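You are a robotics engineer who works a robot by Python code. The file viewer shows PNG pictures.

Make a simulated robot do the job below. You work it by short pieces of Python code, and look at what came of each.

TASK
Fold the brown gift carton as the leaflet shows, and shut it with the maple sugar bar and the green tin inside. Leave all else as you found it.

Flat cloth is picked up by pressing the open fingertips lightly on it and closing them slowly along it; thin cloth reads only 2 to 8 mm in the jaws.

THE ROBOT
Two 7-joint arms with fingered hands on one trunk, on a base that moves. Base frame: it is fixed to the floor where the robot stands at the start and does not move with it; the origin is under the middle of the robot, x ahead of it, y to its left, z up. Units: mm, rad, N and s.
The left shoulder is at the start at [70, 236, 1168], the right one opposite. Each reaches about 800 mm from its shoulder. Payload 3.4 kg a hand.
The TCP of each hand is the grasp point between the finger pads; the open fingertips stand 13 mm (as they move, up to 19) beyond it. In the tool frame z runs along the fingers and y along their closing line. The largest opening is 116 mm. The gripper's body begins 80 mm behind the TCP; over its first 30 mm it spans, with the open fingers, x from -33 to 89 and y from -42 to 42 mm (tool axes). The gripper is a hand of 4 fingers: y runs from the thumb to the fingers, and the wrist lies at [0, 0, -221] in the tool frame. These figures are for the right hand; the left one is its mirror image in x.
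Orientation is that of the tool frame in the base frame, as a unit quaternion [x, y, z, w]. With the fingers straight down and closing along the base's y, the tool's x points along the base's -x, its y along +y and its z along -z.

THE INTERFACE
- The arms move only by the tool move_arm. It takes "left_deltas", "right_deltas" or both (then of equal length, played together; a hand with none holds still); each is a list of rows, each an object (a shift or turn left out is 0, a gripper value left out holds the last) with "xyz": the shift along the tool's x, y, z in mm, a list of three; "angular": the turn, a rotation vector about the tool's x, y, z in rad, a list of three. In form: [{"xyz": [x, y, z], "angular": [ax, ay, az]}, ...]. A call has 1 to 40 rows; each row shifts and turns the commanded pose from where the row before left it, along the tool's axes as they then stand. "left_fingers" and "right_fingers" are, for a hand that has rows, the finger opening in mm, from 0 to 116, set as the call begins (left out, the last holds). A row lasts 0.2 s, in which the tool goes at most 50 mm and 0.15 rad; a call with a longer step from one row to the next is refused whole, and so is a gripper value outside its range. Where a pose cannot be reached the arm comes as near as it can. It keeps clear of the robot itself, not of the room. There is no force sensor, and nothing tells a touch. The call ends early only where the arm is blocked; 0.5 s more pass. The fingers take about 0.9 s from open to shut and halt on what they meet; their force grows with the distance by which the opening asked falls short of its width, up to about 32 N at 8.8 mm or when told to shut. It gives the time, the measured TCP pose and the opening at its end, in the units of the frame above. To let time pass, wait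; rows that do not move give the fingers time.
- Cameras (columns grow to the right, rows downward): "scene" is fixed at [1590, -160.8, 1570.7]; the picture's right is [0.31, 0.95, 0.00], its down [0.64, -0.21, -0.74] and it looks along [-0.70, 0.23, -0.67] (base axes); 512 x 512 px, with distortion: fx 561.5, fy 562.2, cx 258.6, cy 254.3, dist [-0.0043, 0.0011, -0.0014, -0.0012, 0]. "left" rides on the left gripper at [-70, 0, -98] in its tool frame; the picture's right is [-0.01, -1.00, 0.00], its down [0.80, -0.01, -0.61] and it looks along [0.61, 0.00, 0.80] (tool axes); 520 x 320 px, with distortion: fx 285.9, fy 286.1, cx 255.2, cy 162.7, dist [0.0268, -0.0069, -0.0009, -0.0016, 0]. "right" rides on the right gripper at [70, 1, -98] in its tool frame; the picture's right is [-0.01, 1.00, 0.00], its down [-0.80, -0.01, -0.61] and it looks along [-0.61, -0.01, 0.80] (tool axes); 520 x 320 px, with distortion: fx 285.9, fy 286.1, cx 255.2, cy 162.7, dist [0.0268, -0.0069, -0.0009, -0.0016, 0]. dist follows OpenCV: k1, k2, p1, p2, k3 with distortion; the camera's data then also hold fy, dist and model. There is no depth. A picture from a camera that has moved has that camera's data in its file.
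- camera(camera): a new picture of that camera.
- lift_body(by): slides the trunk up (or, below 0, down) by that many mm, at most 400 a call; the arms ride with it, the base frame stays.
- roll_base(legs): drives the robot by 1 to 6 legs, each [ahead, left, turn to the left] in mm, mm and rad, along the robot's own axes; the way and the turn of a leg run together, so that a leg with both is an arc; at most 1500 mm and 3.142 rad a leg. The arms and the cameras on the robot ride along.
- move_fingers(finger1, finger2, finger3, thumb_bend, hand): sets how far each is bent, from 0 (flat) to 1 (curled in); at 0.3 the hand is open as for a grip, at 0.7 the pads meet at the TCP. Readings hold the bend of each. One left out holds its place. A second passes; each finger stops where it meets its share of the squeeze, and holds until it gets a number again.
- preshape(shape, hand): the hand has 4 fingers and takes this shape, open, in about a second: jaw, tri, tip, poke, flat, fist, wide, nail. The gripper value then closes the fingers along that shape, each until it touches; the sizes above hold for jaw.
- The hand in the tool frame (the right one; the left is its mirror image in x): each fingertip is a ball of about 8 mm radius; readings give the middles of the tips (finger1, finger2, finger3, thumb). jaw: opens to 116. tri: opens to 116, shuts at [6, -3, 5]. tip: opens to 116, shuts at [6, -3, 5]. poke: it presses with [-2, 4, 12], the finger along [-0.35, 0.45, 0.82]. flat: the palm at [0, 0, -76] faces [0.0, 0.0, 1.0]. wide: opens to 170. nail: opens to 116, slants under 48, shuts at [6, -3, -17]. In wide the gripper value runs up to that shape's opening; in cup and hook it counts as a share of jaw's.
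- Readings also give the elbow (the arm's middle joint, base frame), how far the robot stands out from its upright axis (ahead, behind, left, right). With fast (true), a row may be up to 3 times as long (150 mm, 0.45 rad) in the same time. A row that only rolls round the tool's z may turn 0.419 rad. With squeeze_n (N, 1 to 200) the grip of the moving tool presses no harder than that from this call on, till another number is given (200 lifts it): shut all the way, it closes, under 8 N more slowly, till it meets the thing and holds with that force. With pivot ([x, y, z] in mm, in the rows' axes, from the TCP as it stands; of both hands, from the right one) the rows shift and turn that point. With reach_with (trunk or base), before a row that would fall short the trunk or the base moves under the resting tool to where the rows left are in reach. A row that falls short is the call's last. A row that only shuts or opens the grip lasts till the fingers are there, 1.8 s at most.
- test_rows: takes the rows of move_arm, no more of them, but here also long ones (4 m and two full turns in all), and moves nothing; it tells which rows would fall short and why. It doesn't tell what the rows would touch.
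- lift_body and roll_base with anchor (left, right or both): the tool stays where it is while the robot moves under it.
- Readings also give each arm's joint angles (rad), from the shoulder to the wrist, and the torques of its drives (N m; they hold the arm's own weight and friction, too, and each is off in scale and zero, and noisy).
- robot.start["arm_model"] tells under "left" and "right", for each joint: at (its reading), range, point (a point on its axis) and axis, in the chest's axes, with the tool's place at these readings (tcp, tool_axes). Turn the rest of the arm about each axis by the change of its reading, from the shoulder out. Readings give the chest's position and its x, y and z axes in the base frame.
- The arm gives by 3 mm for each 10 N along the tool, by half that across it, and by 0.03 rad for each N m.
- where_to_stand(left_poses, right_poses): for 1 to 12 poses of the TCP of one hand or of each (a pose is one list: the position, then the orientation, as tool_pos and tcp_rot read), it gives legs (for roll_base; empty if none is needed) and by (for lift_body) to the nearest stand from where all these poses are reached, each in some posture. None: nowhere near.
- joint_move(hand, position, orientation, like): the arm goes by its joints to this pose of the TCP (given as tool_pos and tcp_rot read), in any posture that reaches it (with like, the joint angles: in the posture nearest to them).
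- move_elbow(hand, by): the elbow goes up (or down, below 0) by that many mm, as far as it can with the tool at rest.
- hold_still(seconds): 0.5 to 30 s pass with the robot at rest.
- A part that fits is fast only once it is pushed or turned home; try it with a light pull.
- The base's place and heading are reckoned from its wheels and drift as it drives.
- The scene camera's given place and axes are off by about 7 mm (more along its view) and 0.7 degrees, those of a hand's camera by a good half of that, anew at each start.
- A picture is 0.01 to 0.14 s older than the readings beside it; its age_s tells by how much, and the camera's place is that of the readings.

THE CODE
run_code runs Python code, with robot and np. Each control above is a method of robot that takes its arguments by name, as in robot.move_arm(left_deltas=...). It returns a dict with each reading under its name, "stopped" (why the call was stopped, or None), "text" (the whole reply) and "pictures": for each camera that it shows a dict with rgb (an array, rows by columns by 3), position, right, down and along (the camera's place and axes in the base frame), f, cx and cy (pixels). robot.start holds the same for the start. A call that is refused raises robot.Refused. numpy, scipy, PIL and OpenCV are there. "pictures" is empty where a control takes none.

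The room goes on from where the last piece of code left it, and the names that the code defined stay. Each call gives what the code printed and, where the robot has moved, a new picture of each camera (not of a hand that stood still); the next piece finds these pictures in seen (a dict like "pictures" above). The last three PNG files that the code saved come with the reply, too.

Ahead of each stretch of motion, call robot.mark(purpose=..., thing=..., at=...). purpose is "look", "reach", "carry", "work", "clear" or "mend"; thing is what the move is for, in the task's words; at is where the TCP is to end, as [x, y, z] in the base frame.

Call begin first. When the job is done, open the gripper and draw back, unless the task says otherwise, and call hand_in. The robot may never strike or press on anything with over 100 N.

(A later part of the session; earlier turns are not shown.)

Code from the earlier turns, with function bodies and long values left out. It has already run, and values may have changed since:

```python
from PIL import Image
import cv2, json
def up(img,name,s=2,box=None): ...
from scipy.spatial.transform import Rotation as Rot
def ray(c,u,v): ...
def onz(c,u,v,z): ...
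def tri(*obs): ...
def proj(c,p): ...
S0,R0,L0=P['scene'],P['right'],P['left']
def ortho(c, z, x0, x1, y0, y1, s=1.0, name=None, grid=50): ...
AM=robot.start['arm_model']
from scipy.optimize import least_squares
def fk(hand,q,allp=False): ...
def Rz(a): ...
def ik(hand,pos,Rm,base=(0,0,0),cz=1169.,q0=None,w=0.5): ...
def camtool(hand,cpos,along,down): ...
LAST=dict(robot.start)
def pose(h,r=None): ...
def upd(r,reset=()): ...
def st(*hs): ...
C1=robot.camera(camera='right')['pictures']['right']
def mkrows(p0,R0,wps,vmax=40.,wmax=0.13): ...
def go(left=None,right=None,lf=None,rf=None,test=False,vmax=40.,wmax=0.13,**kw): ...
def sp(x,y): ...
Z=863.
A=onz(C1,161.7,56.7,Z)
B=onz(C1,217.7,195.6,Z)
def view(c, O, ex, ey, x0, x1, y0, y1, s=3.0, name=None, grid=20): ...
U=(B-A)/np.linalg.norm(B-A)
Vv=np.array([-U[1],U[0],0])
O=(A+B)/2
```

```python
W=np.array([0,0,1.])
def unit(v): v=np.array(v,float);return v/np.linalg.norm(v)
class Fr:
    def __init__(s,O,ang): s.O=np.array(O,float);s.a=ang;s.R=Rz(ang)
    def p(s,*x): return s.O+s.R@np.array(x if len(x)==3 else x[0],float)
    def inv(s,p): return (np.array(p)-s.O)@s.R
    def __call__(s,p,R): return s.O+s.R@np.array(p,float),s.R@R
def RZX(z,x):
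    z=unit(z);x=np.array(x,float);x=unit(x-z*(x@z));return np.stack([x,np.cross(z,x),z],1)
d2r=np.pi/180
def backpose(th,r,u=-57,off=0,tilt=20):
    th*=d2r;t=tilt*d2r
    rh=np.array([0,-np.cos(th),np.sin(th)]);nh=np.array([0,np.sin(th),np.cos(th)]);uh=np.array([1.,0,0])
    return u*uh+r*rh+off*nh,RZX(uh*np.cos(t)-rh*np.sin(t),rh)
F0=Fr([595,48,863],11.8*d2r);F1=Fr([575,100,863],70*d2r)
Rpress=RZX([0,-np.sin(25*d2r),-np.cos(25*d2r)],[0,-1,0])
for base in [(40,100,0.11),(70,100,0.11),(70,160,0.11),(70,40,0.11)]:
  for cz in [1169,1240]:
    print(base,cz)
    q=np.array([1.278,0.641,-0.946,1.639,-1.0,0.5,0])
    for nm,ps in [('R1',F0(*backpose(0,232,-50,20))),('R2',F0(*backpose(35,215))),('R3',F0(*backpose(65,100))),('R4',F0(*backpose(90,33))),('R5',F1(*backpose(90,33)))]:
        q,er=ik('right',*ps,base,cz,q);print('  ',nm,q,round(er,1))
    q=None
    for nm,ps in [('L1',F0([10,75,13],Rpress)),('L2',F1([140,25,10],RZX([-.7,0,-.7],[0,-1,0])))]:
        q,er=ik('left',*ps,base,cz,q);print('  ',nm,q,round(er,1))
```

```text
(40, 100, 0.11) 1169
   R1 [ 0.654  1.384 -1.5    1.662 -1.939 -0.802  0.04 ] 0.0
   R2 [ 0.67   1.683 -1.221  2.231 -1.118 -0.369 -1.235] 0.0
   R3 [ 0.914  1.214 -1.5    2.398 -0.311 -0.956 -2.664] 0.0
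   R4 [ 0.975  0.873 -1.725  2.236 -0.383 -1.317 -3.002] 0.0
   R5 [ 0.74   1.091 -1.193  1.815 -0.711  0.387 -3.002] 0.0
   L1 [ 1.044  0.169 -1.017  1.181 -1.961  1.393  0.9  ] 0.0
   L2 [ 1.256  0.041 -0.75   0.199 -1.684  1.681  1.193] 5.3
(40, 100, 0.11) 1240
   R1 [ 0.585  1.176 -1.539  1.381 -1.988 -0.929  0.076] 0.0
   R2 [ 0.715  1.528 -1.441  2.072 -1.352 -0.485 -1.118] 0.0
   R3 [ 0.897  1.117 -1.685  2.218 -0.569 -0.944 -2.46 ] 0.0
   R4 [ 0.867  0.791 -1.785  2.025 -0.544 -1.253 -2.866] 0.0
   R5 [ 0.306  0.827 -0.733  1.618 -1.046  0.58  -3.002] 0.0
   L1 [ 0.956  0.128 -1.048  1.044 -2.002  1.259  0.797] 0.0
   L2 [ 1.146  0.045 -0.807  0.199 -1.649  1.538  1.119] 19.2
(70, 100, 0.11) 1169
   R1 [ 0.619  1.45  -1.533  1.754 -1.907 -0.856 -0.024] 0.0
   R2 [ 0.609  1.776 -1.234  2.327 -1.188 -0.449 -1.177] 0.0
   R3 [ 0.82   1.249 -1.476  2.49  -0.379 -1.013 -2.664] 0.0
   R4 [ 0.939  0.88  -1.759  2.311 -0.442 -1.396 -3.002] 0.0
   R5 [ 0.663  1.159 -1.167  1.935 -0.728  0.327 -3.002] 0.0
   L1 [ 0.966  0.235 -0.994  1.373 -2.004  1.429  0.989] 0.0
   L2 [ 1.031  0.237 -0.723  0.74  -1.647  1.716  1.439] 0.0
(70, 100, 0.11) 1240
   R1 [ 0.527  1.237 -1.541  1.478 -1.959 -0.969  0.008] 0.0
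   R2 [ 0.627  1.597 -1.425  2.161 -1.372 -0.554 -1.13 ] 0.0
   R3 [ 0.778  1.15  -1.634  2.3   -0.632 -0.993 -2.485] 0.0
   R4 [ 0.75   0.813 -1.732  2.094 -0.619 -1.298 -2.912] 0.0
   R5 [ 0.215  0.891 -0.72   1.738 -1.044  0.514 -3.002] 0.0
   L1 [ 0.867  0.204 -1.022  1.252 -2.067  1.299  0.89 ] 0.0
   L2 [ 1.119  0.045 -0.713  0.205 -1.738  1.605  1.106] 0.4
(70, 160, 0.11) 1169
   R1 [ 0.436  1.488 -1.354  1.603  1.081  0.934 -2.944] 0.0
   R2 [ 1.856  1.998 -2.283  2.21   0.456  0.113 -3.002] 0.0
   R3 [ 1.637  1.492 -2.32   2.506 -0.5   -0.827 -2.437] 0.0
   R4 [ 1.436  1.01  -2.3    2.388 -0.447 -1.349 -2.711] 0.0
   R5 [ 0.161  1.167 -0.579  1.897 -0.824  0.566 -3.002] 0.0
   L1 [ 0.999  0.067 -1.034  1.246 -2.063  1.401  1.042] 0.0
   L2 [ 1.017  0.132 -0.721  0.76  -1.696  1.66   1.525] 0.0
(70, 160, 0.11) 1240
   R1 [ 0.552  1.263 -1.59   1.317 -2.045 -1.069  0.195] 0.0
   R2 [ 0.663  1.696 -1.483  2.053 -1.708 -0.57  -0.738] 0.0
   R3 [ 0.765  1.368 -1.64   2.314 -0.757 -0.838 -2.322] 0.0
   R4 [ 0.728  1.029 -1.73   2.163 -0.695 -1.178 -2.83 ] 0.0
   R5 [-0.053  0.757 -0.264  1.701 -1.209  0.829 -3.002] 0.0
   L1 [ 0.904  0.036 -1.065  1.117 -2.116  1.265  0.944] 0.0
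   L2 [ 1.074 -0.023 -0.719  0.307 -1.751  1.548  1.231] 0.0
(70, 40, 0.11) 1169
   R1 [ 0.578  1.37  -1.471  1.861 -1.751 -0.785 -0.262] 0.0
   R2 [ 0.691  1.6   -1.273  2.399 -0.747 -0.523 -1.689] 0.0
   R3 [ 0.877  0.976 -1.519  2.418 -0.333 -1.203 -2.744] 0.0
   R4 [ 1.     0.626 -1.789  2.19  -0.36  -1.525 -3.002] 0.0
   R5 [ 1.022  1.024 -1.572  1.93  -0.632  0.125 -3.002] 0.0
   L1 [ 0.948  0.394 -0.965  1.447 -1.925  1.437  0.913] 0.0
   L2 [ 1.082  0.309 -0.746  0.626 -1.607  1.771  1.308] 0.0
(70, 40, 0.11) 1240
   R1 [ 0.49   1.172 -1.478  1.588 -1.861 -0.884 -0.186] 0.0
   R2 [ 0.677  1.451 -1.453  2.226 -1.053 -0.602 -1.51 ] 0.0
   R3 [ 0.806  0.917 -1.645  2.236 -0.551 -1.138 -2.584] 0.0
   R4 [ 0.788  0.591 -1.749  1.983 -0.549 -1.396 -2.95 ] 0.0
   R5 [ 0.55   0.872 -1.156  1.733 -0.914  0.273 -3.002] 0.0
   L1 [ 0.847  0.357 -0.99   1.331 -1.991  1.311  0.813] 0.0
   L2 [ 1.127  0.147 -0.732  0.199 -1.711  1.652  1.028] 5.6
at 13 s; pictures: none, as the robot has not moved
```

```python
def backpose(th,r,u=-59,off=0,tilt=45):
    th*=d2r;t=tilt*d2r
    rh=np.array([0,-np.cos(th),np.sin(th)]);nh=np.array([0,np.sin(th),np.cos(th)]);uh=np.array([1.,0,0])
    return u*uh+r*rh+off*nh,RZX(uh*np.cos(t)-rh*np.sin(t),-rh)
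for base in [(70,60,0.11),(70,140,0.11)]:
  for cz in [1100,1169,1240]:
    print(base,cz)
    q=np.array([1.278,0.641,-0.946,1.639,-1.8,1,2.4]);out=[]
    for nm,ps in [('R5',F1(*backpose(90,42))),('R4',F0(*backpose(90,42))),('R3',F0(*backpose(65,100))),('R2',F0(*backpose(35,215))),('R1.5',F0(*backpose(15,230,-55))),('R1',F0(*backpose(0,232,-50,20))),('R1b',F0(*backpose(-30,232,-50,120)))]:
        q,er=ik('right',*ps,base,cz,q);print('  ',nm,q,round(er,1))
```

```text
(70, 60, 0.11) 1100
   R5 [ 1.044  0.981 -1.104  2.074 -1.722  0.939  1.443] 0.0
   R4 [ 0.93   0.638 -1.143  2.338 -2.726  1.717  2.797] 0.0
   R3 [ 0.764  1.033 -0.764  2.457 -2.338  1.24   2.887] 0.0
   R2 [ 1.181  1.738 -1.292  2.22  -0.858  0.406  1.877] 0.0
   R1.5 [ 1.169  1.651 -1.625  1.907  0.201  0.606  0.871] 0.0
   R1 [ 1.025  1.484 -1.687  1.676  0.544  0.878  0.667] 0.0
   R1b [ 0.781  1.193 -1.665  1.273  0.862  1.378  0.814] 0.0
(70, 60, 0.11) 1169
   R5 [ 0.964  0.973 -1.226  2.012 -1.811  0.781  1.387] 0.0
   R4 [ 0.92   0.696 -1.362  2.269 -2.862  1.538  2.918] 0.0
   R3 [ 0.773  1.114 -1.048  2.417 -2.563  1.022  3.002] 0.0
   R2 [-0.411  2.355 -0.331  2.168 -1.75  -0.657  3.002] 0.0
   R1.5 [-1.013  2.435 -0.278  1.855 -1.571 -1.303  3.002] 23.1
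   R1 [-1.152  2.201 -0.074  1.818 -1.629 -1.226  3.002] 55.5
   R1b [-1.152  1.922  0.022  1.974 -1.545 -1.138  3.002] 140.3
(70, 60, 0.11) 1240
   R5 [ 0.892  0.925 -1.337  1.89  -1.867  0.625  1.313] 0.0
   R4 [ 0.977  0.694 -1.556  2.125 -2.862  1.366  3.002] 15.2
   R3 [ 0.545  1.055 -1.049  2.307 -2.793  0.897  3.002] 0.0
   R2 [-0.64   1.888 -0.074  2.053 -2.094 -0.373  3.002] 0.0
   R1.5 [-1.152  2.232 -0.069  1.759 -1.719 -1.072  3.002] 28.0
   R1 [-1.152  2.123 -0.039  1.827 -1.677 -1.012  3.002] 84.7
   R1b [-1.152  1.885  0.012  1.959 -1.549 -0.98   3.002] 170.7
(70, 140, 0.11) 1100
   R5 [ 0.928  1.232 -0.985  2.098 -1.478  0.905  1.169] 0.0
   R4 [ 0.757  0.973 -0.936  2.495 -2.628  1.546  2.707] 0.0
   R3 [ 0.81   1.524 -0.82   2.488 -2.074  0.827  2.793] 0.0
   R2 [ 1.4    1.842 -1.505  2.048 -0.577  0.632  1.529] 0.0
   R1.5 [ 1.366  1.692 -1.81   1.683  0.115  0.862  0.956] 0.0
   R1 [ 1.204  1.497 -1.896  1.433  0.49   1.118  0.787] 0.0
   R1b [ 0.854  1.156 -1.826  0.965  0.921  1.607  0.985] 0.0
(70, 140, 0.11) 1169
   R5 [ 0.834  1.205 -1.092  2.036 -1.55   0.757  1.083] 0.0
   R4 [ 0.576  0.974 -1.016  2.418 -2.862  1.391  2.729] 0.0
   R3 [ 0.611  1.484 -0.898  2.447 -2.389  0.702  2.899] 0.0
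   R2 [-0.553  2.566 -0.573  2.04  -1.7   -1.087  3.002] 12.4
   R1.5 [-1.066  2.429 -0.439  1.727 -1.571 -1.493  3.002] 44.2
   R1 [-1.152  2.163 -0.203  1.702 -1.653 -1.362  3.002] 77.8
   R1b [-1.152  1.834 -0.022  1.869 -1.587 -1.195  3.002] 159.8
(70, 140, 0.11) 1240
   R5 [ 0.728  1.13  -1.16   1.913 -1.592  0.632  0.969] 0.0
   R4 [ 1.019  1.005 -1.618  2.263 -2.862  1.189  3.002] 14.2
   R3 [ 0.472  1.387 -0.994  2.334 -2.691  0.605  3.002] 0.0
   R2 [-0.716  2.31  -0.398  1.89  -1.848 -0.936  3.002] 0.0
   R1.5 [-1.152  2.193 -0.206  1.643 -1.74  -1.219  3.002] 44.6
   R1 [-1.152  2.027 -0.113  1.714 -1.742 -1.098  3.002] 96.3
   R1b [-1.152  1.784 -0.018  1.861 -1.593 -1.017  3.002] 183.2
at 13 s; pictures: none, as the robot has not moved
```

```python
F0=Fr([592,48,863],11.8*d2r);F1=Fr([610,-40,863],11.8*d2r)
Rpress=RZX([-np.sin(25*d2r),0,-np.cos(25*d2r)],[0,1,0])
for base in [(674,-450,1.71),(620,-470,1.71),(740,-450,1.71)]:
  for cz in [1100,1169]:
    print(base,cz)
    q=None
    for nm,ps in [('S5',F1(*backpose(90,42))),('S4',F0(*backpose(90,42))),('S3',F0(*backpose(65,100))),('S2',F0(*backpose(35,215))),('S1.5',F0(*backpose(15,230,-55))),('S1',F0(*backpose(0,232,-50,20))),('S0',F0(*backpose(0,290,-110,20)))]:
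        p,R=ps;R=R@Rz(np.pi)
        q,er=ik('left',p,R,base,cz,q);print('  ',nm,q,round(er,1))
    q=None
    for nm,ps in [('press',F0([30,85,13],Rpress)),('under',F1([140,25,10],RZX([-.7,0,-.7],[1,0,0]))),('front',F1([0,260,10],RZX([0,0,-1],[1,0,0]))),('tin',([1085,-25,900],RZX([0,0,-1],[0,-1,0])))]:
        q,er=ik('right',*ps,base,cz,q);print('  ',nm,q,round(er,1))
print([onz(seen['scene'],*p,750) for p in [(0,92),(107,72),(60,0)]])
```

```text
(674, -450, 1.71) 1100
   S5 [ 0.846  0.98  -0.888  2.12  -1.465  1.128  0.991] 0.0
   S4 [ 0.976  0.768 -0.911  1.713 -1.43   1.246  0.8  ] 0.0
   S3 [ 0.881  1.004 -0.83   2.206 -1.721  1.005  0.91 ] 0.0
   S2 [ 0.266  0.945 -0.259  2.513 -1.775  1.004  0.474] 85.3
   S1.5 [ 0.539  1.182 -1.865  2.513 -1.564 -0.91  -1.003] 60.1
   S1 [ 0.646  1.131 -2.069  2.513 -1.576 -1.042 -1.239] 7.6
   S0 [ 0.842  1.316 -2.566  2.513 -1.959 -1.201 -1.064] 10.7
   press [ 1.014 -0.149  1.465  0.035 -2.862  0.828  3.002] 289.4
   under [ 1.377  0.089  2.55   0.035 -1.765 -1.972  2.859] 121.8
   front [ 1.706 -0.401  2.566  0.36  -2.27  -1.228  3.002] 82.7
   tin [ 1.693 -0.345  1.61   2.058 -1.571 -1.551  3.002] 39.9
(674, -450, 1.71) 1169
   S5 [ 0.678  0.95  -0.91   2.058 -1.571  1.041  0.874] 0.0
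   S4 [ 0.832  0.736 -0.913  1.653 -1.502  1.169  0.685] 0.0
   S3 [ 0.679  0.986 -0.84   2.172 -1.849  0.895  0.82 ] 0.0
   S2 [-0.507  0.164 -0.017  2.513 -2.043  1.096 -0.358] 66.2
   S1.5 [-1.152  0.064 -0.181  2.513 -1.642  0.572 -1.554] 14.3
   S1 [-1.14  -0.132 -0.117  2.294 -1.321  0.81  -2.153] 0.0
   S0 [-1.152  0.65  -0.245  2.215 -0.128  0.664 -3.002] 24.3
   press [ 0.957 -0.354  0.198  0.832  0.07  -1.738  1.686] 0.0
   under [ 1.944 -0.401  2.566  1.687 -1.562 -1.485  1.947] 10.0
   front [ 1.584 -0.401  2.566  0.355 -2.282 -1.101  3.002] 82.0
   tin [ 1.888 -0.26   1.999  2.055 -1.571 -1.15   3.002] 33.8
(620, -470, 1.71) 1100
   S5 [ 0.8    0.7   -0.826  2.038 -1.677  1.252  1.108] 0.0
   S4 [ 0.939  0.536 -0.83   1.624 -1.618  1.317  0.877] 0.0
   S3 [ 0.841  0.705 -0.786  2.123 -1.941  1.167  0.995] 0.0
   S2 [ 0.093 -0.337 -0.411  2.513 -2.862  1.87   0.097] 67.5
   S1.5 [-1.152 -0.184 -0.487  2.513 -1.959  0.579 -1.57 ] 44.4
   S1 [-1.152 -0.049 -0.426  2.481 -1.658  0.529 -1.945] 0.0
   S0 [-1.152  0.617 -0.379  2.513 -0.259  0.322 -3.002] 23.8
   press [ 1.068  0.04   1.253  0.035 -2.862  1.121  3.002] 287.5
   under [ 1.379  0.214  2.527  0.035 -1.747 -2.007  2.771] 107.0
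   front [ 1.699 -0.401  2.341  0.395 -2.129 -1.266  3.002] 63.7
   tin [ 1.698 -0.167  1.617  1.871 -1.571 -1.522  3.002] 41.6
(620, -470, 1.71) 1169
   S5 [ 0.632  0.679 -0.837  1.977 -1.78   1.172  0.978] 0.0
   S4 [ 0.799  0.507 -0.825  1.564 -1.694  1.244  0.757] 0.0
   S3 [ 0.639  0.69  -0.784  2.089 -2.061  1.068  0.885] 0.0
   S2 [-0.52  -0.225 -0.337  2.513 -2.621  1.201 -0.362] 50.9
   S1.5 [-0.922  0.303 -0.513  2.513 -2.592  0.269 -0.616] 0.5
   S1 [-0.725  0.519 -0.674  2.233 -2.695 -0.229 -0.561] 0.0
   S0 [-0.979  0.773 -0.59   2.3   -2.698 -0.497 -0.537] 0.0
   press [ 0.984 -0.258  0.247  0.815  0.09  -1.775  1.597] 0.0
   under [ 1.816 -0.401  2.342  1.625 -1.499 -1.631  1.924] 0.0
   front [ 1.561 -0.401  2.266  0.372 -2.066 -1.156  3.002] 64.4
   tin [ 1.795 -0.109  1.91   1.864 -1.571 -1.215  3.002] 36.8
(740, -450, 1.71) 1100
   S5 [ 0.924  1.197 -0.971  2.067 -1.223  1.086  0.744] 0.0
   S4 [ 1.054  0.932 -1.003  1.648 -1.238  1.239  0.615] 0.0
   S3 [ 0.979  1.254 -0.938  2.155 -1.415  0.88   0.641] 0.0
   S2 [ 0.315  1.95  -0.558  2.513  0.001  0.303 -1.087] 70.2
   S1.5 [ 1.514  1.84  -2.566  2.513  0.716  0.524 -3.002] 60.2
   S1 [ 1.476  1.934 -2.566  2.513  0.485  0.541 -3.002] 56.0
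   S0 [ 1.214  2.222 -2.566  2.513  0.247  0.787 -3.002] 29.1
   press [ 1.061 -0.401  1.78   0.035 -2.862  0.178  3.002] 267.4
   under [ 1.398 -0.058  2.565  0.035 -1.786 -1.871  2.978] 116.7
   front [ 1.625 -0.401  2.566  0.223 -2.21  -1.175  3.002] 114.9
   tin [ 2.159 -0.401  2.038  2.223 -1.706 -1.175  3.002] 57.4
(740, -450, 1.71) 1169
   S5 [ 0.78   1.161 -1.017  2.005 -1.303  0.98   0.63 ] 0.0
   S4 [ 0.927  0.9   -1.026  1.587 -1.283  1.147  0.499] 0.0
   S3 [ 0.816  1.236 -0.986  2.121 -1.508  0.745  0.552] 0.0
   S2 [ 1.406  1.727 -2.027  2.513 -0.139  0.122 -1.456] 53.0
   S1.5 [ 1.472  1.856 -2.566  2.513  0.709  0.395 -3.002] 43.1
   S1 [ 1.445  1.876 -2.566  2.468  0.504  0.458 -3.002] 78.0
   S0 [ 1.238  2.083 -2.566  2.421  0.308  0.7   -3.002] 56.7
   press [ 1.225 -0.401  0.3    0.33   0.012 -1.465  1.763] 0.0
   under [ 0.324 -0.401  0.302  1.709  0.375 -2.007  3.002] 33.1
   front [ 1.502 -0.401  2.566  0.216 -2.23  -1.053  3.002] 113.7
   tin [ 2.154 -0.33   2.28   2.224 -1.571 -0.897  3.002] 43.4
[array([-264.846, -418.984,  750.   ]), array([-308.611,  -75.809,  750.   ]), array([-1108.265,  -180.035,   750.   ])]
at 13 s; pictures: none, as the robot has not moved
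```

```python
def legs_to(*targets):
    x,y,h=LAST['robot x, y, heading'];L=[]
    for X,Y,H in targets:
        dh=H-h;d=np.array([X-x,Y-y,0.]);k=1 if abs(dh)<1e-4 else (dh/2)/np.sin(dh/2)
        b=Rz(-(h+dh/2))@d*k;L.append([float(b[0]),float(b[1]),float(dh)]);x,y,h=X,Y,H
    return L
L=legs_to((10,760,0.08),(100,-300,0.11));print(L)
robot.mark(purpose='reach',thing='brown gift carton',at=[610,140,876])
r=upd(robot.roll_base(legs=L),('left','right'));st()
```

```text
[[-477.76901918555615, -42.305756241510814, 0.187], [-10.954829206132361, -1063.7973834507625, 0.03]]
left pos [ 487.    33.2 1049.2] err [0. 0. 0.] rot err [0. 0. 0.] w 115.8 
   q [1.272, 1.082, -0.888, 2.011, -1.532, 2.0, -0.686] tq [9.06, 2.21, 5.5, 1.02, 0.06, -0.03, 0.11]
right pos [ 749.4 -544.2 1127.4] err [0. 0. 0.] rot err [0. 0. 0.] w 169.4 
   q [1.778, 0.581, -1.321, 1.012, -1.965, 1.923, 2.981] tq [15.03, -0.48, 4.27, 0.83, -0.24, -0.01, -0.06]
base [90.2, -285.3, 0.115] chest [108.3, -283.2, 1172.3] t 21.0
at 21 s; pictures: scene, right, left
```

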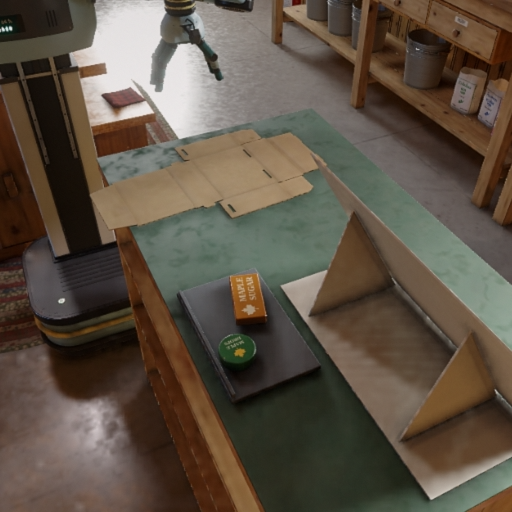

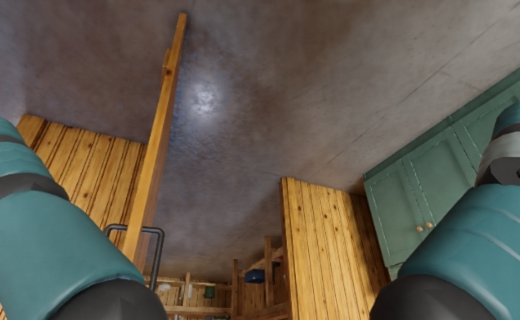

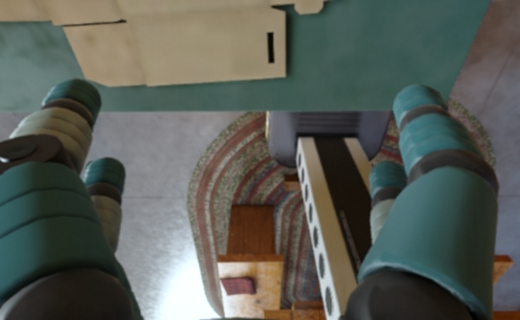

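```python
print('door',onz(seen['right'],183,13,0))
L2=seen['left']
def ikm(hand,p,R,base,cz=1169.,qs=None):
    best=None;nat=np.array([1.0,0.7,-0.95,1.7,-1.7,1.2,0.])
    for q5 in(-1.7,0.,1.5):
      for q7 in(-2,0,2):
        q0=nat.copy();q0[4]=q5;q0[6]=q7
        q,er=ik(hand,p,R,base,cz,q0)
        rg=np.array(AM[hand]['range']);mar=np.minimum(q-rg[:,0],rg[:,1]-q).min()
        c=er+np.linalg.norm((q-nat)[:3])+0.2*abs(q[4]+1.7)+(0.5 if mar<0.05 else 0)
        if best is None or c<best[0]: best=(c,q,er,mar)
    return best[1:]
def rollpose(th,r,u,roll,gap,tilt=45):
    # the lower finger pair's middle lies 'gap' behind the panel at radius r; roll = hand's own panel angle
    p,_=backpose(th,r,u,-gap);_,R=backpose(roll,0,0,0,tilt);R=R@Rz(np.pi)
    return p,R
Rdn=RZX([0,0,-1],[0,1,0])
for base in [(600,-490,1.71),(560,-500,1.6),(540,-480,1.45)]:
  for cz in [1169,1230]:
    print(base,cz)
    for nm,ps in [('S5',F1(*rollpose(90,42,-59,90,0))),('S4',F0(*rollpose(90,42,-59,90,0))),('S3',F0(*rollpose(65,100,-59,75,-20))),('S2',F0(*rollpose(35,200,-59,60,-20))),('S1',F0(*rollpose(0,195,-50,45,-20)))]:
        q,er,m=ikm('left',*ps,base,cz);print('  ',nm,q,round(er,1),round(m,2))
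    for nm,ps in [('press',F0([5,70,13],Rdn)),('under',F1([140,40,10],RZX([-.7,0,-.7],[0,1,0]))),('front',F1([0,260,10],Rdn))]:
        q,er,m=ikm('right',*ps,base,cz);print('  ',nm,q,round(er,1),round(m,2))
```

```text
door [  803.197 -1165.493     0.   ]
(600, -490, 1.71) 1169
   S5 [ 0.854  0.675 -1.072  1.882 -1.7    1.037  1.013] 0.0 0.63
   S4 [ 0.942  0.476 -0.995  1.449 -1.605  1.148  0.752] 0.0 0.86
   S3 [ 0.997  0.647 -1.054  1.821 -1.771  1.012  0.927] 0.0 0.69
   S2 [ 0.971  0.861 -1.177  2.471 -2.302  0.997  1.419] 0.0 0.04
   S1 [ 0.379  0.818 -1.284  2.432 -0.057 -0.827 -1.772] 0.0 0.08
   press [ 1.314  0.022 -1.214  0.66  -2.003  1.574 -1.046] 0.0 0.42
   under [ 0.791  0.939 -0.882  1.429 -1.224  1.343 -1.404] 0.0 0.66
   front [ 1.39  -0.182 -1.104  0.199 -2.111  1.286 -1.274] 56.6 0.16
(600, -490, 1.71) 1230
   S5 [ 0.773  0.653 -1.133  1.782 -1.73   0.933  0.899] 0.0 0.73
   S4 [ 0.861  0.439 -1.022  1.342 -1.618  1.066  0.627] 0.0 0.84
   S3 [ 0.912  0.644 -1.123  1.759 -1.81   0.892  0.847] 0.0 0.75
   S2 [ 0.784  0.865 -1.229  2.407 -2.489  0.889  1.363] 0.0 0.11
   S1 [ 0.392  0.807 -1.414  2.254 -0.261 -0.678 -1.603] 0.0 0.26
   press [ 1.249 -0.075 -1.241  0.448 -2.024  1.429 -1.136] 0.0 0.33
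   under [ 0.712  0.854 -0.887  1.295 -1.27   1.295 -1.528] 0.0 0.71
   front [ 1.29  -0.176 -1.136  0.199 -2.117  1.165 -1.27 ] 64.1 0.16
(560, -500, 1.6) 1169
   S5 [ 0.856  0.719 -1.091  1.929 -1.774  0.978  1.15 ] 0.0 0.58
   S4 [ 0.926  0.549 -1.     1.524 -1.642  1.083  0.864] 0.0 0.92
   S3 [ 1.001  0.702 -1.073  1.875 -1.849  0.975  1.069] 0.0 0.64
   S2 [ 0.977  0.822 -1.199  2.48  -2.425  1.079  1.57 ] 0.0 0.03
   S1 [ 0.274  0.717 -1.219  2.411 -0.156 -0.935 -1.761] 0.0 0.1
   press [ 1.399 -0.243 -1.185  0.2   -2.021  1.477 -1.319] 3.3 0.16
   under [ 0.901  0.744 -0.882  1.177 -1.297  1.495 -1.517] 0.0 0.51
   front [ 1.389 -0.229 -1.143  0.198 -2.085  1.232 -1.333] 71.2 0.16
(560, -500, 1.6) 1230
   S5 [ 0.778  0.697 -1.159  1.828 -1.807  0.864  1.045] 0.0 0.69
   S4 [ 0.843  0.512 -1.031  1.419 -1.653  0.994  0.742] 0.0 0.91
   S3 [ 0.92   0.698 -1.149  1.812 -1.9    0.845  1.005] 0.0 0.7
   S2 [ 0.789  0.83  -1.253  2.416 -2.624  0.966  1.523] 0.0 0.1
   S1 [ 0.621  0.746 -1.654  2.235 -0.392 -0.86  -1.302] 0.0 0.28
   press [ 1.288 -0.237 -1.175  0.199 -2.079  1.351 -1.319] 10.4 0.16
   under [ 0.838  0.658 -0.885  1.019 -1.346  1.448 -1.655] 0.0 0.56
   front [ 1.286 -0.223 -1.146  0.199 -2.126  1.117 -1.33 ] 78.8 0.16
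(540, -480, 1.45) 1169
   S5 [ 0.789  0.938 -1.085  2.142 -1.875  0.88   1.349] 0.0 0.37
   S4 [ 0.829  0.805 -0.976  1.791 -1.677  0.98   1.039] 0.0 0.72
   S3 [ 0.877  0.913 -0.984  2.103 -1.956  0.956  1.258] 0.0 0.41
   S2 [ 0.791  0.787 -0.999  2.513 -2.423  1.275  1.557] 28.7 0.0
   S1 [ 0.659  0.803 -1.674  2.492 -0.383 -1.17  -1.277] 0.0 0.02
   press [ 1.392 -0.364 -1.196  0.199 -2.035  1.452 -1.346] 10.5 0.04
   under [ 0.982  0.551 -0.922  1.042 -1.362  1.566 -1.574] 0.0 0.44
   front [ 1.398 -0.348 -1.33   0.199 -1.923  1.19  -1.348] 78.9 0.05
(540, -480, 1.45) 1230
   S5 [ 0.718  0.91  -1.176  2.037 -1.939  0.751  1.27 ] 0.0 0.48
   S4 [ 0.748  0.769 -1.027  1.691 -1.696  0.873  0.929] 0.0 0.82
   S3 [ 0.848  0.925 -1.137  2.038 -2.037  0.785  1.239] 0.0 0.48
   S2 [ 0.711  0.913 -1.242  2.513 -2.764  1.037  1.675] 13.1 0.0
   S1 [ 0.456  0.791 -1.607  2.307 -0.551 -1.002 -1.245] 0.0 0.21
   press [ 1.346 -0.351 -1.805  0.199 -1.467  1.27  -1.334] 17.7 0.05
   under [ 0.927  0.463 -0.923  0.862 -1.416  1.518 -1.724] 0.0 0.49
   front [ 1.274 -0.345 -1.171  0.199 -2.142  1.093 -1.353] 86.6 0.06
at 21 s; pictures: none, as the robot has not moved
```

```python
def RX(a): return Rot.from_rotvec([a*d2r,0,0]).as_matrix()
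def RY(a): return Rot.from_rotvec([0,a*d2r,0]).as_matrix()
def RZ(a): return Rot.from_rotvec([0,0,a*d2r]).as_matrix()
def hinge(T,pt,R):
    M=np.eye(4);M[:3,:3]=R;M[:3,3]=np.array(pt)-R@np.array(pt);return T@M
DIM=dict(a=85.,D=132.,H=62.,Lid=122.,Tk=54.)
def carton(back=0,lid=0,tuck=0,sp=0,sm=0,ep=0,em=0,front=0,br=0,inner=0,T0=None):
    a,D,H,Ld,Tk=[DIM[k] for k in('a','D','H','Lid','Tk')];I=np.eye(4) if T0 is None else T0;out={}
    def add(n,T,pts): out[n]=np.array([(T@np.r_[p,0,1])[:3] for p in pts])
    add('floor',I,[(-a,0),(a,0),(a,D),(-a,D)])
    for s in(1,-1): add('fslot%d'%s,I,[(s*30,D-8.5),(s*66,D-8.5),(s*66,D-4),(s*30,D-4)])
    Tb=hinge(I,(0,0,0),RX(-back));add('back',Tb,[(-a+1,0),(a-1,0),(a-1,-H),(-a+1,-H)])
    for s in(1,-1): add('tab%d'%s,Tb,[(s*(a-1),-20.5),(s*(a+4),-20.5),(s*(a+8),-25),(s*(a+8),-41),(s*(a+4),-45.5),(s*(a-1),-45.5)])
    Tl=hinge(Tb,(0,-H,0),RX(-lid));add('lid',Tl,[(-82,-H),(82,-H),(82,-H-Ld),(-82,-H-Ld)])
    Tt=hinge(Tl,(0,-H-Ld,0),RX(-tuck));add('tuck',Tt,[(-76,-H-Ld),(76,-H-Ld),(66,-H-Ld-Tk),(-66,-H-Ld-Tk)])
    for s,an,ea,nm in((1,sp,ep,'p'),(-1,sm,em,'m')):
        Ts=hinge(I,(s*a,0,0),RY(-s*an));add('side'+nm,Ts,[(s*a,0),(s*(a+3),-13),(s*(a+H),-13),(s*(a+H),D-3),(s*a,D-3)])
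        add('slot'+nm,Ts,[(s*(a+20),-1.5),(s*(a+47),-1.5),(s*(a+47),4.2),(s*(a+20),4.2)])
        Te=hinge(Ts,(0,D-3,0),RX(ea));add('ear'+nm,Te,[(s*(a+2.5),D-3),(s*(a+59.5),D-3),(s*(a+59.5),D+36),(s*(a+49),D+56),(s*(a+2.5),D+56)])
    Tf=hinge(I,(0,D,0),RX(front));add('front',Tf,[(-a-1,D),(a+1,D),(a+1,D+63),(-a-1,D+63)])
    Tr=hinge(Tf,(0,D+63,0),RX(br));add('bridge',Tr,[(-82,D+63),(82,D+63),(82,D+69),(-82,D+69)])
    Ti=hinge(Tr,(0,D+69,0),RX(inner));add('inner',Ti,[(-82,D+69),(82,D+69),(82,D+129),(65,D+129),(62,D+132),(34,D+132),(31,D+129),(-31,D+129),(-34,D+132),(-62,D+132),(-65,D+129),(-82,D+129)])
    return out
def samp(poly,step=3.):
    o=poly[0];e1=unit(poly[1]-o);nn=unit(np.cross(e1,poly[-1]-o));e2=np.cross(nn,e1)
    q=np.stack([(poly-o)@e1,(poly-o)@e2],1).astype(np.float32)
    pts=[]
    for i in range(len(poly)):
        a,b=poly[i],poly[(i+1)%len(poly)];k=int(np.linalg.norm(b-a)/1.5)+1;pts.append(a+np.linspace(0,1,k)[:,None]*(b-a))
    X,Y=np.meshgrid(np.arange(q[:,0].min(),q[:,0].max(),step),np.arange(q[:,1].min(),q[:,1].max(),step));X=X.ravel();Y=Y.ravel()
    hull=cv2.convexHull(q)[:,0];ins=np.ones(len(X),bool);c=hull.mean(0)
    for i in range(len(hull)):
        a,b=hull[i],hull[(i+1)%len(hull)];nv=np.array([b[1]-a[1],a[0]-b[0]]);nv=nv*np.sign(nv@(c-a));ins&=((X-a[0])*nv[0]+(Y-a[1])*nv[1])>=0
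    pts.append(o+X[ins,None]*e1+Y[ins,None]*e2);return np.vstack(pts)
def tipz(y): return -70+np.sqrt(81**2-(abs(y)-37)**2)
def tips(yp,ym): return {'f+a':(19,yp,tipz(yp)),'f+b':(-19,yp,tipz(yp)),'f-a':(19,-ym,tipz(ym)),'f-b':(-19,-ym,tipz(ym))}
def hand_sdf(P,hand,yp,ym):
    P=P.copy()
    if hand=='left': P[:,0]*=-1
    out={}
    for k,t in tips(yp,ym).items():
        t=np.array(t);b=np.array([t[0],34*(1 if k[1]=='+' else -1),-72.]);s=np.clip((P-b)@(t-b)/((t-b)@(t-b)),0,1)
        out[k]=np.linalg.norm(P-b-s[:,None]*(t-b),axis=1)-(12-4*s)
    def box(lo,hi):
        c=(np.array(lo)+hi)/2;h=(np.array(hi)-lo)/2;d=np.abs(P-c)-h;return np.linalg.norm(np.maximum(d,0),axis=1)+np.minimum(d.max(1),0)
    out['body']=box([-33,-42,-123],[33,42,-76]);out['cam']=box([33,-25,-115],[89,25,-80])
    s=np.clip(P[:,2],-250,-123);out['wrist']=np.linalg.norm(P-np.stack([0*s,0*s,s],1),axis=1)-38
    return out
def hand_pts(hand,yp,ym):
    pts=[]
    for k,t in tips(yp,ym).items():
        t=np.array(t);b=np.array([t[0],34*(1 if k[1]=='+' else -1),-72.])
        for s in np.linspace(0,1,9): pts.append((k,*(b+s*(t-b)),12-4*s))
    for nm,lo,hi in(('body',[-33,-42,-123],[33,42,-76]),('cam',[33,-25,-115],[89,25,-80])):
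        for x in np.linspace(lo[0],hi[0],4):
            for y in np.linspace(lo[1],hi[1],4):
                for z in np.linspace(lo[2],hi[2],3): pts.append((nm,x,y,z,0))
    for z in np.linspace(-250,-140,6): pts.append(('wrist',0,0,z,38))
    N=[p[0] for p in pts];A=np.array([p[1:] for p in pts],float)
    if hand=='left': A[:,0]*=-1
    return N,A[:,:3],A[:,3]
def clear(hand,p,R,yp,ym,cart,lim=8,edge=None):
    res=[]
    for nm,poly in cart.items():
        if 'slot' in nm: continue
        d=hand_sdf((samp(poly)-p)@R,hand,yp,ym)
        for k,v in d.items():
            if v.min()<lim: res.append('%s/%s %.1f'%(k,nm,v.min()))
    N,A,r=hand_pts(hand,yp,ym);Q=A@R.T+p;dz=Q[:,2]+1.5
    if edge is not None:
        de=edge(Q)-Q[:,1];dz=np.where(de>0,np.hypot(np.maximum(dz,0),de),dz)
    dz=dz-r
    for k in dict.fromkeys(N):
        m=min(dz[i] for i in range(len(N)) if N[i]==k)
        if m<lim: res.append('%s/table %.1f'%(k,m))
    return res
def hh(h1,p1,R1,o1,h2,p2,R2,o2):
    N,A,r=hand_pts(h2,*o2);d=hand_sdf((A@R2.T+p2-p1)@R1,h1,*o1)
    return min(((v-r).min().round(1),k,N[int((v-r).argmin())]) for k,v in d.items())
edge0=lambda Q:-198-0.065*Q[:,0]
def byfinger(hand,tip_p,R,y,x=0):
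    # TCP so that the finger pair on the side of y (middle, or x) has its tip centre at tip_p
    return np.array(tip_p)-R@np.array([x,y,tipz(y)])
def Rroll(roll,tilt=45): return backpose(roll,0,0,0,tilt)[1]@Rz(np.pi)
print(Rroll(90).T)
def onpanel(th,r,u,off): return backpose(th,r,u,off)[0]
for th,r,u,off,roll,tilt,y in [(0,222,-50,-20,55,45,48),(0,222,-50,-20,45,35,48),(20,222,-50,-20,60,45,48),(40,200,-50,-15,65,45,48),(60,130,-55,-10,75,45,48),(75,70,-55,-9,85,45,38),(90,42,-56,-9,90,45,9)]:
    R=Rroll(roll,tilt);sg=np.sign(R[:,1]@np.array([0,-1,0]))
    p=byfinger('left',onpanel(th,r,u,off),R,sg*y)
    print(th,r,p,sg,clear('left',p,R,y,y,carton(back=th),edge=edge0))
```

```text
[[ 0.707  0.     0.707]
 [ 0.    -1.     0.   ]
 [ 0.707  0.    -0.707]]
0 222 [ -57.248 -186.838   13.469] 1.0 ['f+b/tuck -7.4', 'cam/table 6.1']
0 222 [ -58.396 -192.216   18.098] 1.0 ['f+b/tuck -8.4', 'cam/table -5.4']
20 222 [ -57.248 -177.507   87.411] 1.0 ['f+b/tuck -6.7']
40 200 [ -57.248 -122.411  143.921] 1.0 ['f+a/tuck 3.2', 'f+b/tuck -7.8']
60 130 [-62.248 -29.172 127.007] 1.0 ['f+a/lid -3.0', 'f+b/lid -8.8', 'f+b/tuck 3.6']
75 70 [-62.774  10.367  76.342] 1.0 ['f+a/back 1.2', 'f+a/lid -1.2', 'f+b/lid -9.3']
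90 42 [-60.247  -0.     46.247] 1.0 ['f+a/back 1.1', 'f+b/back 1.1', 'f-a/back 1.1', 'f-b/back 1.1', 'f+a/tab-1 5.6', 'f-a/tab-1 5.6', 'f+b/lid 2.8', 'f-b/lid 2.8']
at 21 s; pictures: none, as the robot has not moved
```

```python
def contact_pose(th,r,u,roll,y,tilt=45,gap=0.):
    R=Rroll(roll,tilt);c=carton(back=th);P=np.vstack([samp(c[k]) for k in('back','lid','tuck')]);off=-45.
    for _ in range(30):
        p=byfinger('left',onpanel(th,r,u,off),R,y);d=hand_sdf((P-p)@R,'left',y,y);m=min(d['f+a'].min(),d['f+b'].min())-gap
        if abs(m)<0.2: break
        off+=m*0.9
    return p,R
SP=[(0,222,-52,55,44),(15,222,-52,58,44),(30,205,-54,62,44),(45,165,-56,68,44),(60,120,-56,75,44),(75,75,-56,85,44),(86,42,-56,90,44)]
for a in SP:
    p,R=contact_pose(*a);print(a,p,clear('left',p,R,a[4],a[4],carton(back=a[0]),edge=edge0))
Rp=RZX([-0.62,0.2,-0.76],[0.2,1,0]);pp=byfinger('right',[50,62,8],Rp,8)
print('press',pp,clear('right',pp,Rp,8,8,carton(back=90),lim=25),clear('right',pp,Rp,8,8,carton(back=105),lim=25))
for base in [(585,-550,1.66),(620,-550,1.71),(600,-580,1.71)]:
  for cz in [1169,1220]:
    print(base,cz)
    for a in SP[::2]:
        q,er,m=ikm('left',*F0(*contact_pose(*a)),base,cz);print('  ',a[0],q,round(er,1),round(m,2))
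    q,er,m=ikm('right',*F0(pp,Rp),base,cz);print('   press',q,round(er,1),round(m,2))
```

```text
(0, 222, -52, 55, 44) [ -59.564 -190.296  -15.972] ['f-a/lid -7.9', 'f-b/lid 6.2', 'f+b/tuck -0.1', 'f-a/table -14.4', 'f-b/table 7.6', 'cam/table -14.9']
(15, 222, -52, 58, 44) [ -59.564 -189.765   54.959] ['f+b/tuck 0.2']
(30, 205, -54, 62, 44) [ -61.564 -160.44    98.307] ['f+b/tuck 0.1']
(45, 165, -56, 68, 44) [ -63.564 -102.19   116.688] ['f+b/tuck 0.1']
(60, 120, -56, 75, 44) [-63.564 -47.371 106.501] ['f+b/lid 0.1', 'f+b/tuck 6.7']
(75, 75, -56, 85, 44) [-63.564  -2.779  76.703] ['f+b/lid 0.1']
(86, 42, -56, 90, 44) [-63.564  19.454  47.95 ] ['f+b/lid 0.1']
press [47.515 62.069 17.462] ['f+a/floor 1.2', 'f+b/floor -0.8', 'f-a/floor 11.5', 'f-b/floor 9.4', 'f+b/back 20.4', 'body/back 17.3', 'f+b/tab1 17.5', 'body/tab1 22.7', 'f-b/lid 22.4', 'body/lid 12.0', 'wrist/lid 18.1', 'f+a/sidep 14.7', 'f+b/sidep 17.3', 'f+a/table 2.6', 'f+b/table 0.4', 'f-a/table 13.0', 'f-b/table 10.8'] ['f+a/floor 1.2', 'f+b/floor -0.8', 'f-a/floor 11.5', 'f-b/floor 9.4', 'f+b/back 10.6', 'f-b/back 12.7', 'body/back 12.0', 'f+b/tab1 7.4', 'body/tab1 20.6', 'f+b/lid 17.5', 'f-b/lid -2.9', 'body/lid -14.1', 'wrist/lid 4.4', 'f+a/sidep 14.7', 'f+b/sidep 17.3', 'f+a/table 2.6', 'f+b/table 0.4', 'f-a/table 13.0', 'f-b/table 10.8']
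(585, -550, 1.66) 1169
   0 [ 0.659  0.796 -1.374  2.193  0.261 -0.7   -1.683] 0.0 0.32
   30 [ 0.956  0.813 -1.212  2.273 -2.289  0.906  1.349] 0.0 0.24
   60 [ 1.035  0.601 -1.038  1.702 -1.758  1.026  0.901] 0.0 0.81
   86 [ 1.073  0.289 -0.936  1.001 -1.576  1.214  0.55 ] 0.0 0.69
   press [ 1.226  0.175 -0.878  0.405 -1.576  1.288 -1.457] 0.0 0.37
(585, -550, 1.66) 1220
   0 [ 0.526  0.747 -1.347  2.051  0.169 -0.589 -1.721] 0.0 0.46
   30 [ 0.831  0.803 -1.249  2.208 -2.411  0.813  1.314] 0.0 0.31
   60 [ 0.961  0.599 -1.087  1.657 -1.785  0.929  0.836] 0.0 0.86
   86 [ 1.014  0.242 -0.938  0.888 -1.582  1.155  0.433] 0.0 0.64
   press [ 1.202  0.084 -0.81   0.2   -1.615  1.205 -1.615] 6.7 0.17
(620, -550, 1.71) 1169
   0 [ 0.658  0.859 -1.345  2.189 -2.752  0.62   1.328] 0.0 0.11
   30 [ 0.745  0.794 -0.976  2.256 -2.188  0.973  1.108] 0.0 0.26
   60 [ 1.023  0.593 -1.     1.654 -1.698  1.063  0.788] 0.0 0.86
   86 [ 1.104  0.252 -0.925  0.896 -1.549  1.262  0.448] 0.0 0.65
   press [ 1.167  0.249 -0.895  0.588 -1.586  1.245 -1.323] 0.0 0.55
(620, -550, 1.71) 1220
   0 [ 0.343  0.754 -1.117  2.047 -2.719  0.563  1.041] 0.0 0.14
   30 [ 0.846  0.858 -1.241  2.192 -2.279  0.755  1.18 ] 0.0 0.32
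   60 [ 0.947  0.589 -1.044  1.609 -1.721  0.972  0.715] 0.0 0.9
   86 [ 1.053  0.198 -0.93   0.766 -1.55   1.205  0.323] 0.0 0.6
   press [ 1.201  0.084 -0.841  0.203 -1.587  1.185 -1.574] 1.4 0.17
(600, -580, 1.71) 1169
   0 [ 0.6    0.716 -1.224  2.072 -2.651  0.675  1.169] 0.0 0.21
   30 [ 0.861  0.696 -1.065  2.121 -2.18   0.953  1.116] 0.0 0.39
   60 [ 1.077  0.468 -1.021  1.484 -1.703  1.065  0.743] 0.0 0.87
   86 [ 1.237  0.024 -0.89   0.464 -1.559  1.27   0.269] 0.0 0.42
   press [ 1.294  0.119 -0.827  0.199 -1.605  1.245 -1.541] 11.0 0.16
(600, -580, 1.71) 1220
   0 [ 0.644  0.699 -1.381  1.935 -2.785  0.52   1.296] 0.0 0.08
   30 [ 0.931  0.743 -1.289  2.061 -2.252  0.752  1.177] 0.0 0.45
   60 [ 1.     0.46  -1.056  1.437 -1.72   0.98   0.668] 0.0 0.86
   86 [ 1.231 -0.087 -0.825  0.2   -1.586  1.204  0.076] 4.2 0.17
   press [ 1.211  0.117 -0.867  0.199 -1.554  1.143 -1.595] 19.8 0.16
at 21 s; pictures: none, as the robot has not moved
```

```python
print('column front',onz(L0,325,136,250),onz(L0,325,136,300))
F1=Fr(F0.p(0,-130,0),11.8*d2r);edge1=lambda Q:-68-0.065*Q[:,0]
def contact_pose(th,r,u,roll,y,tilt=45,gap=0.):
    # r,u: place of the upper rear fingertip
    R=Rroll(roll,tilt);c=carton(back=th);P=np.vstack([samp(c[k]) for k in('back','lid','tuck')])
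    for off in np.arange(-45,0,0.5):
        p=byfinger('left',onpanel(th,r,u,off),R,y,19);d=hand_sdf((P-p)@R,'left',y,y)
        if min(d['f+a'].min(),d['f+b'].min())<gap+0.3: break
    return p,R,off
base=(610,-530,1.71)
for roll in[30,40,50]:
  for tilt in[35,45]:
    for u in(-62,):
      p,R,off=contact_pose(0,120,u,roll,50,tilt)
      q,er,m=ikm('left',*F1(p,R),base)
      print(roll,tilt,u,off,p,clear('left',p,R,50,50,carton(),12,edge1),q,round(er,1))
```

```text
column front [-57.597  14.05  250.   ] [-26.523  28.563 300.   ]
30 35 -62 -22.0 [-81.049 -86.464  16.373] ['f+b/lid 0.0'] [ 0.381  1.034 -1.323  2.322 -0.599 -0.351 -1.421] 0.0
30 45 -62 -27.0 [-82.471 -89.458  13.102] ['f+b/lid 0.0'] [ 0.266  0.954 -1.28   2.39  -0.516 -0.625 -1.619] 0.0
40 35 -62 -24.0 [-81.049 -80.31    7.966] ['f+b/lid 0.1', 'cam/table -1.5'] [ 0.631  1.047 -1.503  2.308 -0.348 -0.356 -1.384] 0.0
40 45 -62 -30.0 [-82.471 -82.958   4.189] ['f+b/lid -0.0'] [ 0.504  0.976 -1.413  2.385 -0.239 -0.653 -1.575] 0.0
50 35 -62 -25.5 [-81.049 -75.362  -0.911] ['f-a/back 6.9', 'f-a/tab-1 6.9', 'f+b/lid 0.1', 'f-a/sidem 10.7', 'f-a/table 8.4', 'cam/table -14.8'] [ 0.46   1.013 -1.251  2.276 -2.806  0.347  1.209] 0.0
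50 45 -62 -32.5 [-82.471 -77.584  -5.263] ['f-a/back 4.2', 'f-a/tab-1 3.3', 'f+b/lid 0.1', 'f-a/sidem 9.3', 'f-a/table 4.7', 'cam/table 7.4'] [ 0.513  0.963 -1.324  2.355  0.122 -0.643 -1.722] 0.0
at 21 s; pictures: none, as the robot has not moved
```

```python
def ikmargin(hand,pos,Rm,base,cz,q0):
    B=Rz(base[2]);c=np.array([base[0],base[1],cz])+B@np.array([9.9,7.4,0]);C=B@np.array(robot.start['chest axes']).T
    p=C.T@(np.array(pos)-c);Rr=C.T@Rm;rg=np.array(AM[hand]['range']).copy();rg[5,0]=0.02
    def f(q):
        a,b=fk(hand,q);m=np.minimum(q-rg[:,0],rg[:,1]-q)
        return np.r_[a-p,200*Rot.from_matrix(b@Rr.T).as_rotvec(),3*np.maximum(0,0.7-m)]
    r=least_squares(f,np.clip(q0,rg[:,0]+.01,rg[:,1]-.01),bounds=(rg[:,0],rg[:,1]));return r.x,np.linalg.norm(r.fun[:6])
p0,R0_,_=contact_pose(0,120,-62,40,50,45)
for base in[(610,-520,1.71),(610,-560,1.71),(680,-520,1.71),(680,-560,1.71),(680,-520,1.9)]:
  for cz in[1050,1110,1169]:
    q,er=ikmargin('left',*F1(p0,R0_),base,cz,np.array([.6,.7,-1,2.2,-2.3,.8,1.]))
    q2,er2,m2=ikm('right',*F0(pp,Rp),base,cz)
    print(base,cz,q,round(er,1),'| right elbow',q2[3].round(2),round(er2,1))
```

```text
(610, -520, 1.71) 1050 [-0.142  0.281 -0.427  2.513 -2.566  1.188  0.305] 43.8 | right elbow 1.08 0.0
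(610, -520, 1.71) 1110 [-0.484  0.206 -0.412  2.513 -2.696  0.964  0.069] 13.8 | right elbow 1.05 0.0
(610, -520, 1.71) 1169 [-0.593  0.194 -0.389  2.409 -2.661  0.812 -0.07 ] 0.1 | right elbow 0.96 0.0
(610, -560, 1.71) 1050 [ 0.06   0.484 -0.56   2.513 -2.656  1.121  0.615] 12.1 | right elbow 0.65 0.0
(610, -560, 1.71) 1110 [-0.293  0.257 -0.445  2.455 -2.722  1.018  0.231] 0.1 | right elbow 0.6 0.0
(610, -560, 1.71) 1169 [-0.409  0.197 -0.401  2.308 -2.649  0.852  0.012] 0.1 | right elbow 0.38 0.0
(680, -520, 1.71) 1050 [-0.27   0.266 -0.     2.513 -2.126  1.284  0.003] 44.8 | right elbow 0.96 0.0
(680, -520, 1.71) 1110 [-0.535  0.285 -0.071  2.513 -2.255  1.002 -0.131] 18.6 | right elbow 0.93 0.0
(680, -520, 1.71) 1169 [-0.628  0.372 -0.148  2.436 -2.327  0.787 -0.147] 0.0 | right elbow 0.83 0.0
(680, -560, 1.71) 1050 [-0.149  0.433 -0.14   2.513 -2.278  1.17   0.251] 17.1 | right elbow 0.4 0.0
(680, -560, 1.71) 1110 [-0.363  0.395 -0.17   2.482 -2.391  0.991  0.111] 0.0 | right elbow 0.21 0.3
(680, -560, 1.71) 1169 [-0.455  0.295 -0.165  2.332 -2.338  0.881 -0.138] 0.0 | right elbow 0.2 6.7
(680, -520, 1.9) 1050 [ 0.     0.532 -0.413  2.513 -2.306  1.108  0.344] 12.3 | right elbow 1.31 0.0
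(680, -520, 1.9) 1110 [-0.241  0.459 -0.394  2.462 -2.402  0.987  0.137] 0.0 | right elbow 1.28 0.0
(680, -520, 1.9) 1169 [-0.372  0.346 -0.356  2.314 -2.35   0.899 -0.14 ] 0.0 | right elbow 1.21 0.0
at 21 s; pictures: none, as the robot has not moved
```

```python
def emu(base,p,R):
    x,y,h=LAST['robot x, y, heading'];M=Rz(h-base[2])
    return M@(p-np.array([base[0],base[1],0]))+np.array([x,y,0]),M@R
def lpath(roll0,r0,tilt0=45):
    out=[]
    for th,r,u,roll,tl in[(0,r0,-62,roll0,tilt0),(20,r0,-58,roll0+5,45),(40,r0-10,-52,max(roll0+10,62),45),(60,90,-45,75,45),(75,62,-42,85,45),(86,52,-42,90,45)]:
        p,R,off=contact_pose(th,r,u,roll,50,tl);out.append((p,R));
        if VERB: print(th,off,p,clear('left',p,R,50,80,carton(back=th),10,edge1))
    p,R=out[0];return [(p+[-45,0,0],R)]+out
VERB=True
for roll0,r0 in[(40,120),(55,135)]:
    path=lpath(roll0,r0)
    for base in[(620,-530,1.71),(660,-530,1.85)]:
        print(roll0,base);go(left=[emu(base,*F1(*x)) for x in path],test=True,vmax=50,wmax=0.15)
```

```text
0 -30.0 [-82.471 -82.958   4.189] ['f+b/lid -0.0']
20 -28.5 [-78.471 -82.63   45.092] ['f+b/lid 0.2']
40 -31.5 [-72.471 -57.361  64.4  ] ['f+b/lid 0.2']
60 -32.0 [-65.471 -22.76   68.702] ['f+b/lid 0.2']
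75 -30.0 [-62.471   5.343  50.106] ['f+b/lid 0.0']
86 -25.5 [-62.471  20.935  43.695] ['f+b/lid 0.0']
40 (620, -530, 1.71)
20 rows: every row is in reach
left fingertips at the last pose, as now bent (base frame): [[481.0, -230.0, 888.0], [486.0, -257.0, 915.0], [616.0, -233.0, 914.0], [611.0, -206.0, 888.0]]
40 (660, -530, 1.85)
20 rows: every row is in reach
left fingertips at the last pose, as now bent (base frame): [[492.0, -246.0, 888.0], [493.0, -273.0, 914.0], [625.0, -267.0, 914.0], [623.0, -240.0, 887.0]]
0 -33.5 [-82.471 -90.372 -10.063] ['f+b/lid 0.1']
20 -34.0 [-78.471 -91.986  33.681] ['f+b/lid 0.2']
40 -33.0 [-72.471 -68.948  70.4  ] ['f+b/lid 0.1']
60 -32.0 [-65.471 -22.76   68.702] ['f+b/lid 0.2']
75 -30.0 [-62.471   5.343  50.106] ['f+b/lid 0.0']
86 -25.5 [-62.471  20.935  43.695] ['f+b/lid 0.0']
55 (620, -530, 1.71)
19 rows: every row is in reach
left fingertips at the last pose, as now bent (base frame): [[481.0, -230.0, 888.0], [486.0, -257.0, 914.0], [616.0, -233.0, 914.0], [611.0, -206.0, 887.0]]
55 (660, -530, 1.85)
19 rows: every row is in reach
left fingertips at the last pose, as now bent (base frame): [[491.0, -246.0, 888.0], [492.0, -273.0, 915.0], [624.0, -267.0, 914.0], [623.0, -241.0, 887.0]]
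at 21 s; pictures: scene
```

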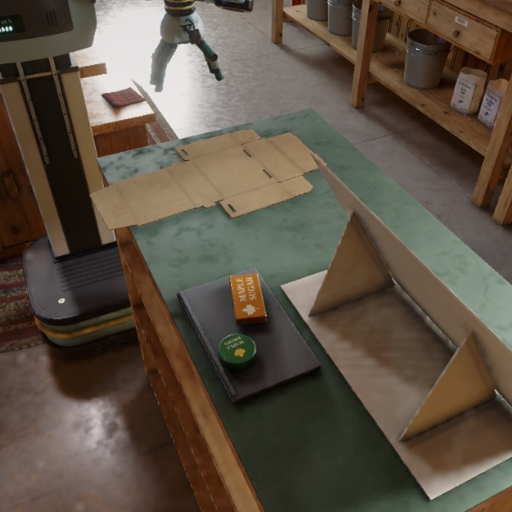

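```python
BASE=(630,-505,1.8)
Rp=RZX([-0.64,0,-0.77],[0,-1,0]);pp=byfinger('right',[60,47,8],Rp,-8)
print(Rp.T,pp,clear('right',pp,Rp,8,8,carton(back=90),lim=15),ikm('right',*F0(pp,Rp),BASE))
tgt=emu(BASE,*F0(pp+[0,-10,115],Rp));print(tgt[0])
robot.mark(purpose='reach',thing='brown gift carton',at=[float(x) for x in F0.p(pp)])
go(right=[tgt],vmax=48,wmax=0.145);st('right')
L=legs_to((140,-490,0.45),BASE);print(L)
r=upd(robot.roll_base(legs=L),('left','right'));st()
```

```text
[[ 0.    -1.     0.   ]
 [-0.769  0.     0.639]
 [-0.639  0.    -0.769]] [57.447 47.    17.444] ['f+a/floor 10.3', 'f+b/floor 10.2', 'f-a/floor 0.1', 'f-b/floor 0.1', 'body/lid 14.0', 'cam/lid 7.4', 'f-a/sidep 11.1', 'f-b/sidep 11.1', 'f+a/table 11.7', 'f+b/table 11.7', 'f-a/table 1.5', 'f-b/table 1.5'] (array([ 1.047,  0.537, -0.936,  0.989, -1.463,  1.381,  1.838]), np.float64(0.0027813846942239514), np.float64(0.6258470479296416))
[ 686.035 -364.38   995.444]
right pos [ 686.3 -361.4  994.3] err [ 0.265  2.98  -1.144] rot err [-0.001 -0.004  0.001] w 169.4 
   q [1.218, 0.71, -0.995, 1.302, -1.332, 1.45, 2.094] tq [14.32, 1.16, 5.17, 1.72, 0.38, -0.18, -0.08]
base [90.1, -285.0, 0.115] chest [106.4, -282.1, 1172.0] t 23.5
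[[-9.266499934275215, -211.77298343965728, 0.335], [213.59697020281493, -484.54467778232396, 1.35]]
left pos [ 252.7 -147.4 1046.8] err [0. 0. 0.] rot err [0. 0. 0.] w 115.8 
   q [1.274, 1.054, -0.904, 1.96, -1.557, 2.0, -0.71] tq [9.61, 0.95, 5.38, 0.83, -0.01, -0.08, 0.1]
right pos [618.5 104.8 994.4] err [0. 0. 0.] rot err [0. 0. 0.] w 169.4 
   q [1.232, 0.668, -1.005, 1.216, -1.337, 1.464, 2.059] tq [14.41, 1.0, 5.06, 1.72, 0.38, -0.24, -0.1]
base [625.6, -490.9, 1.826] chest [623.7, -490.7, 1170.9] t 28.7
at 29 s; pictures: scene, right, left
```

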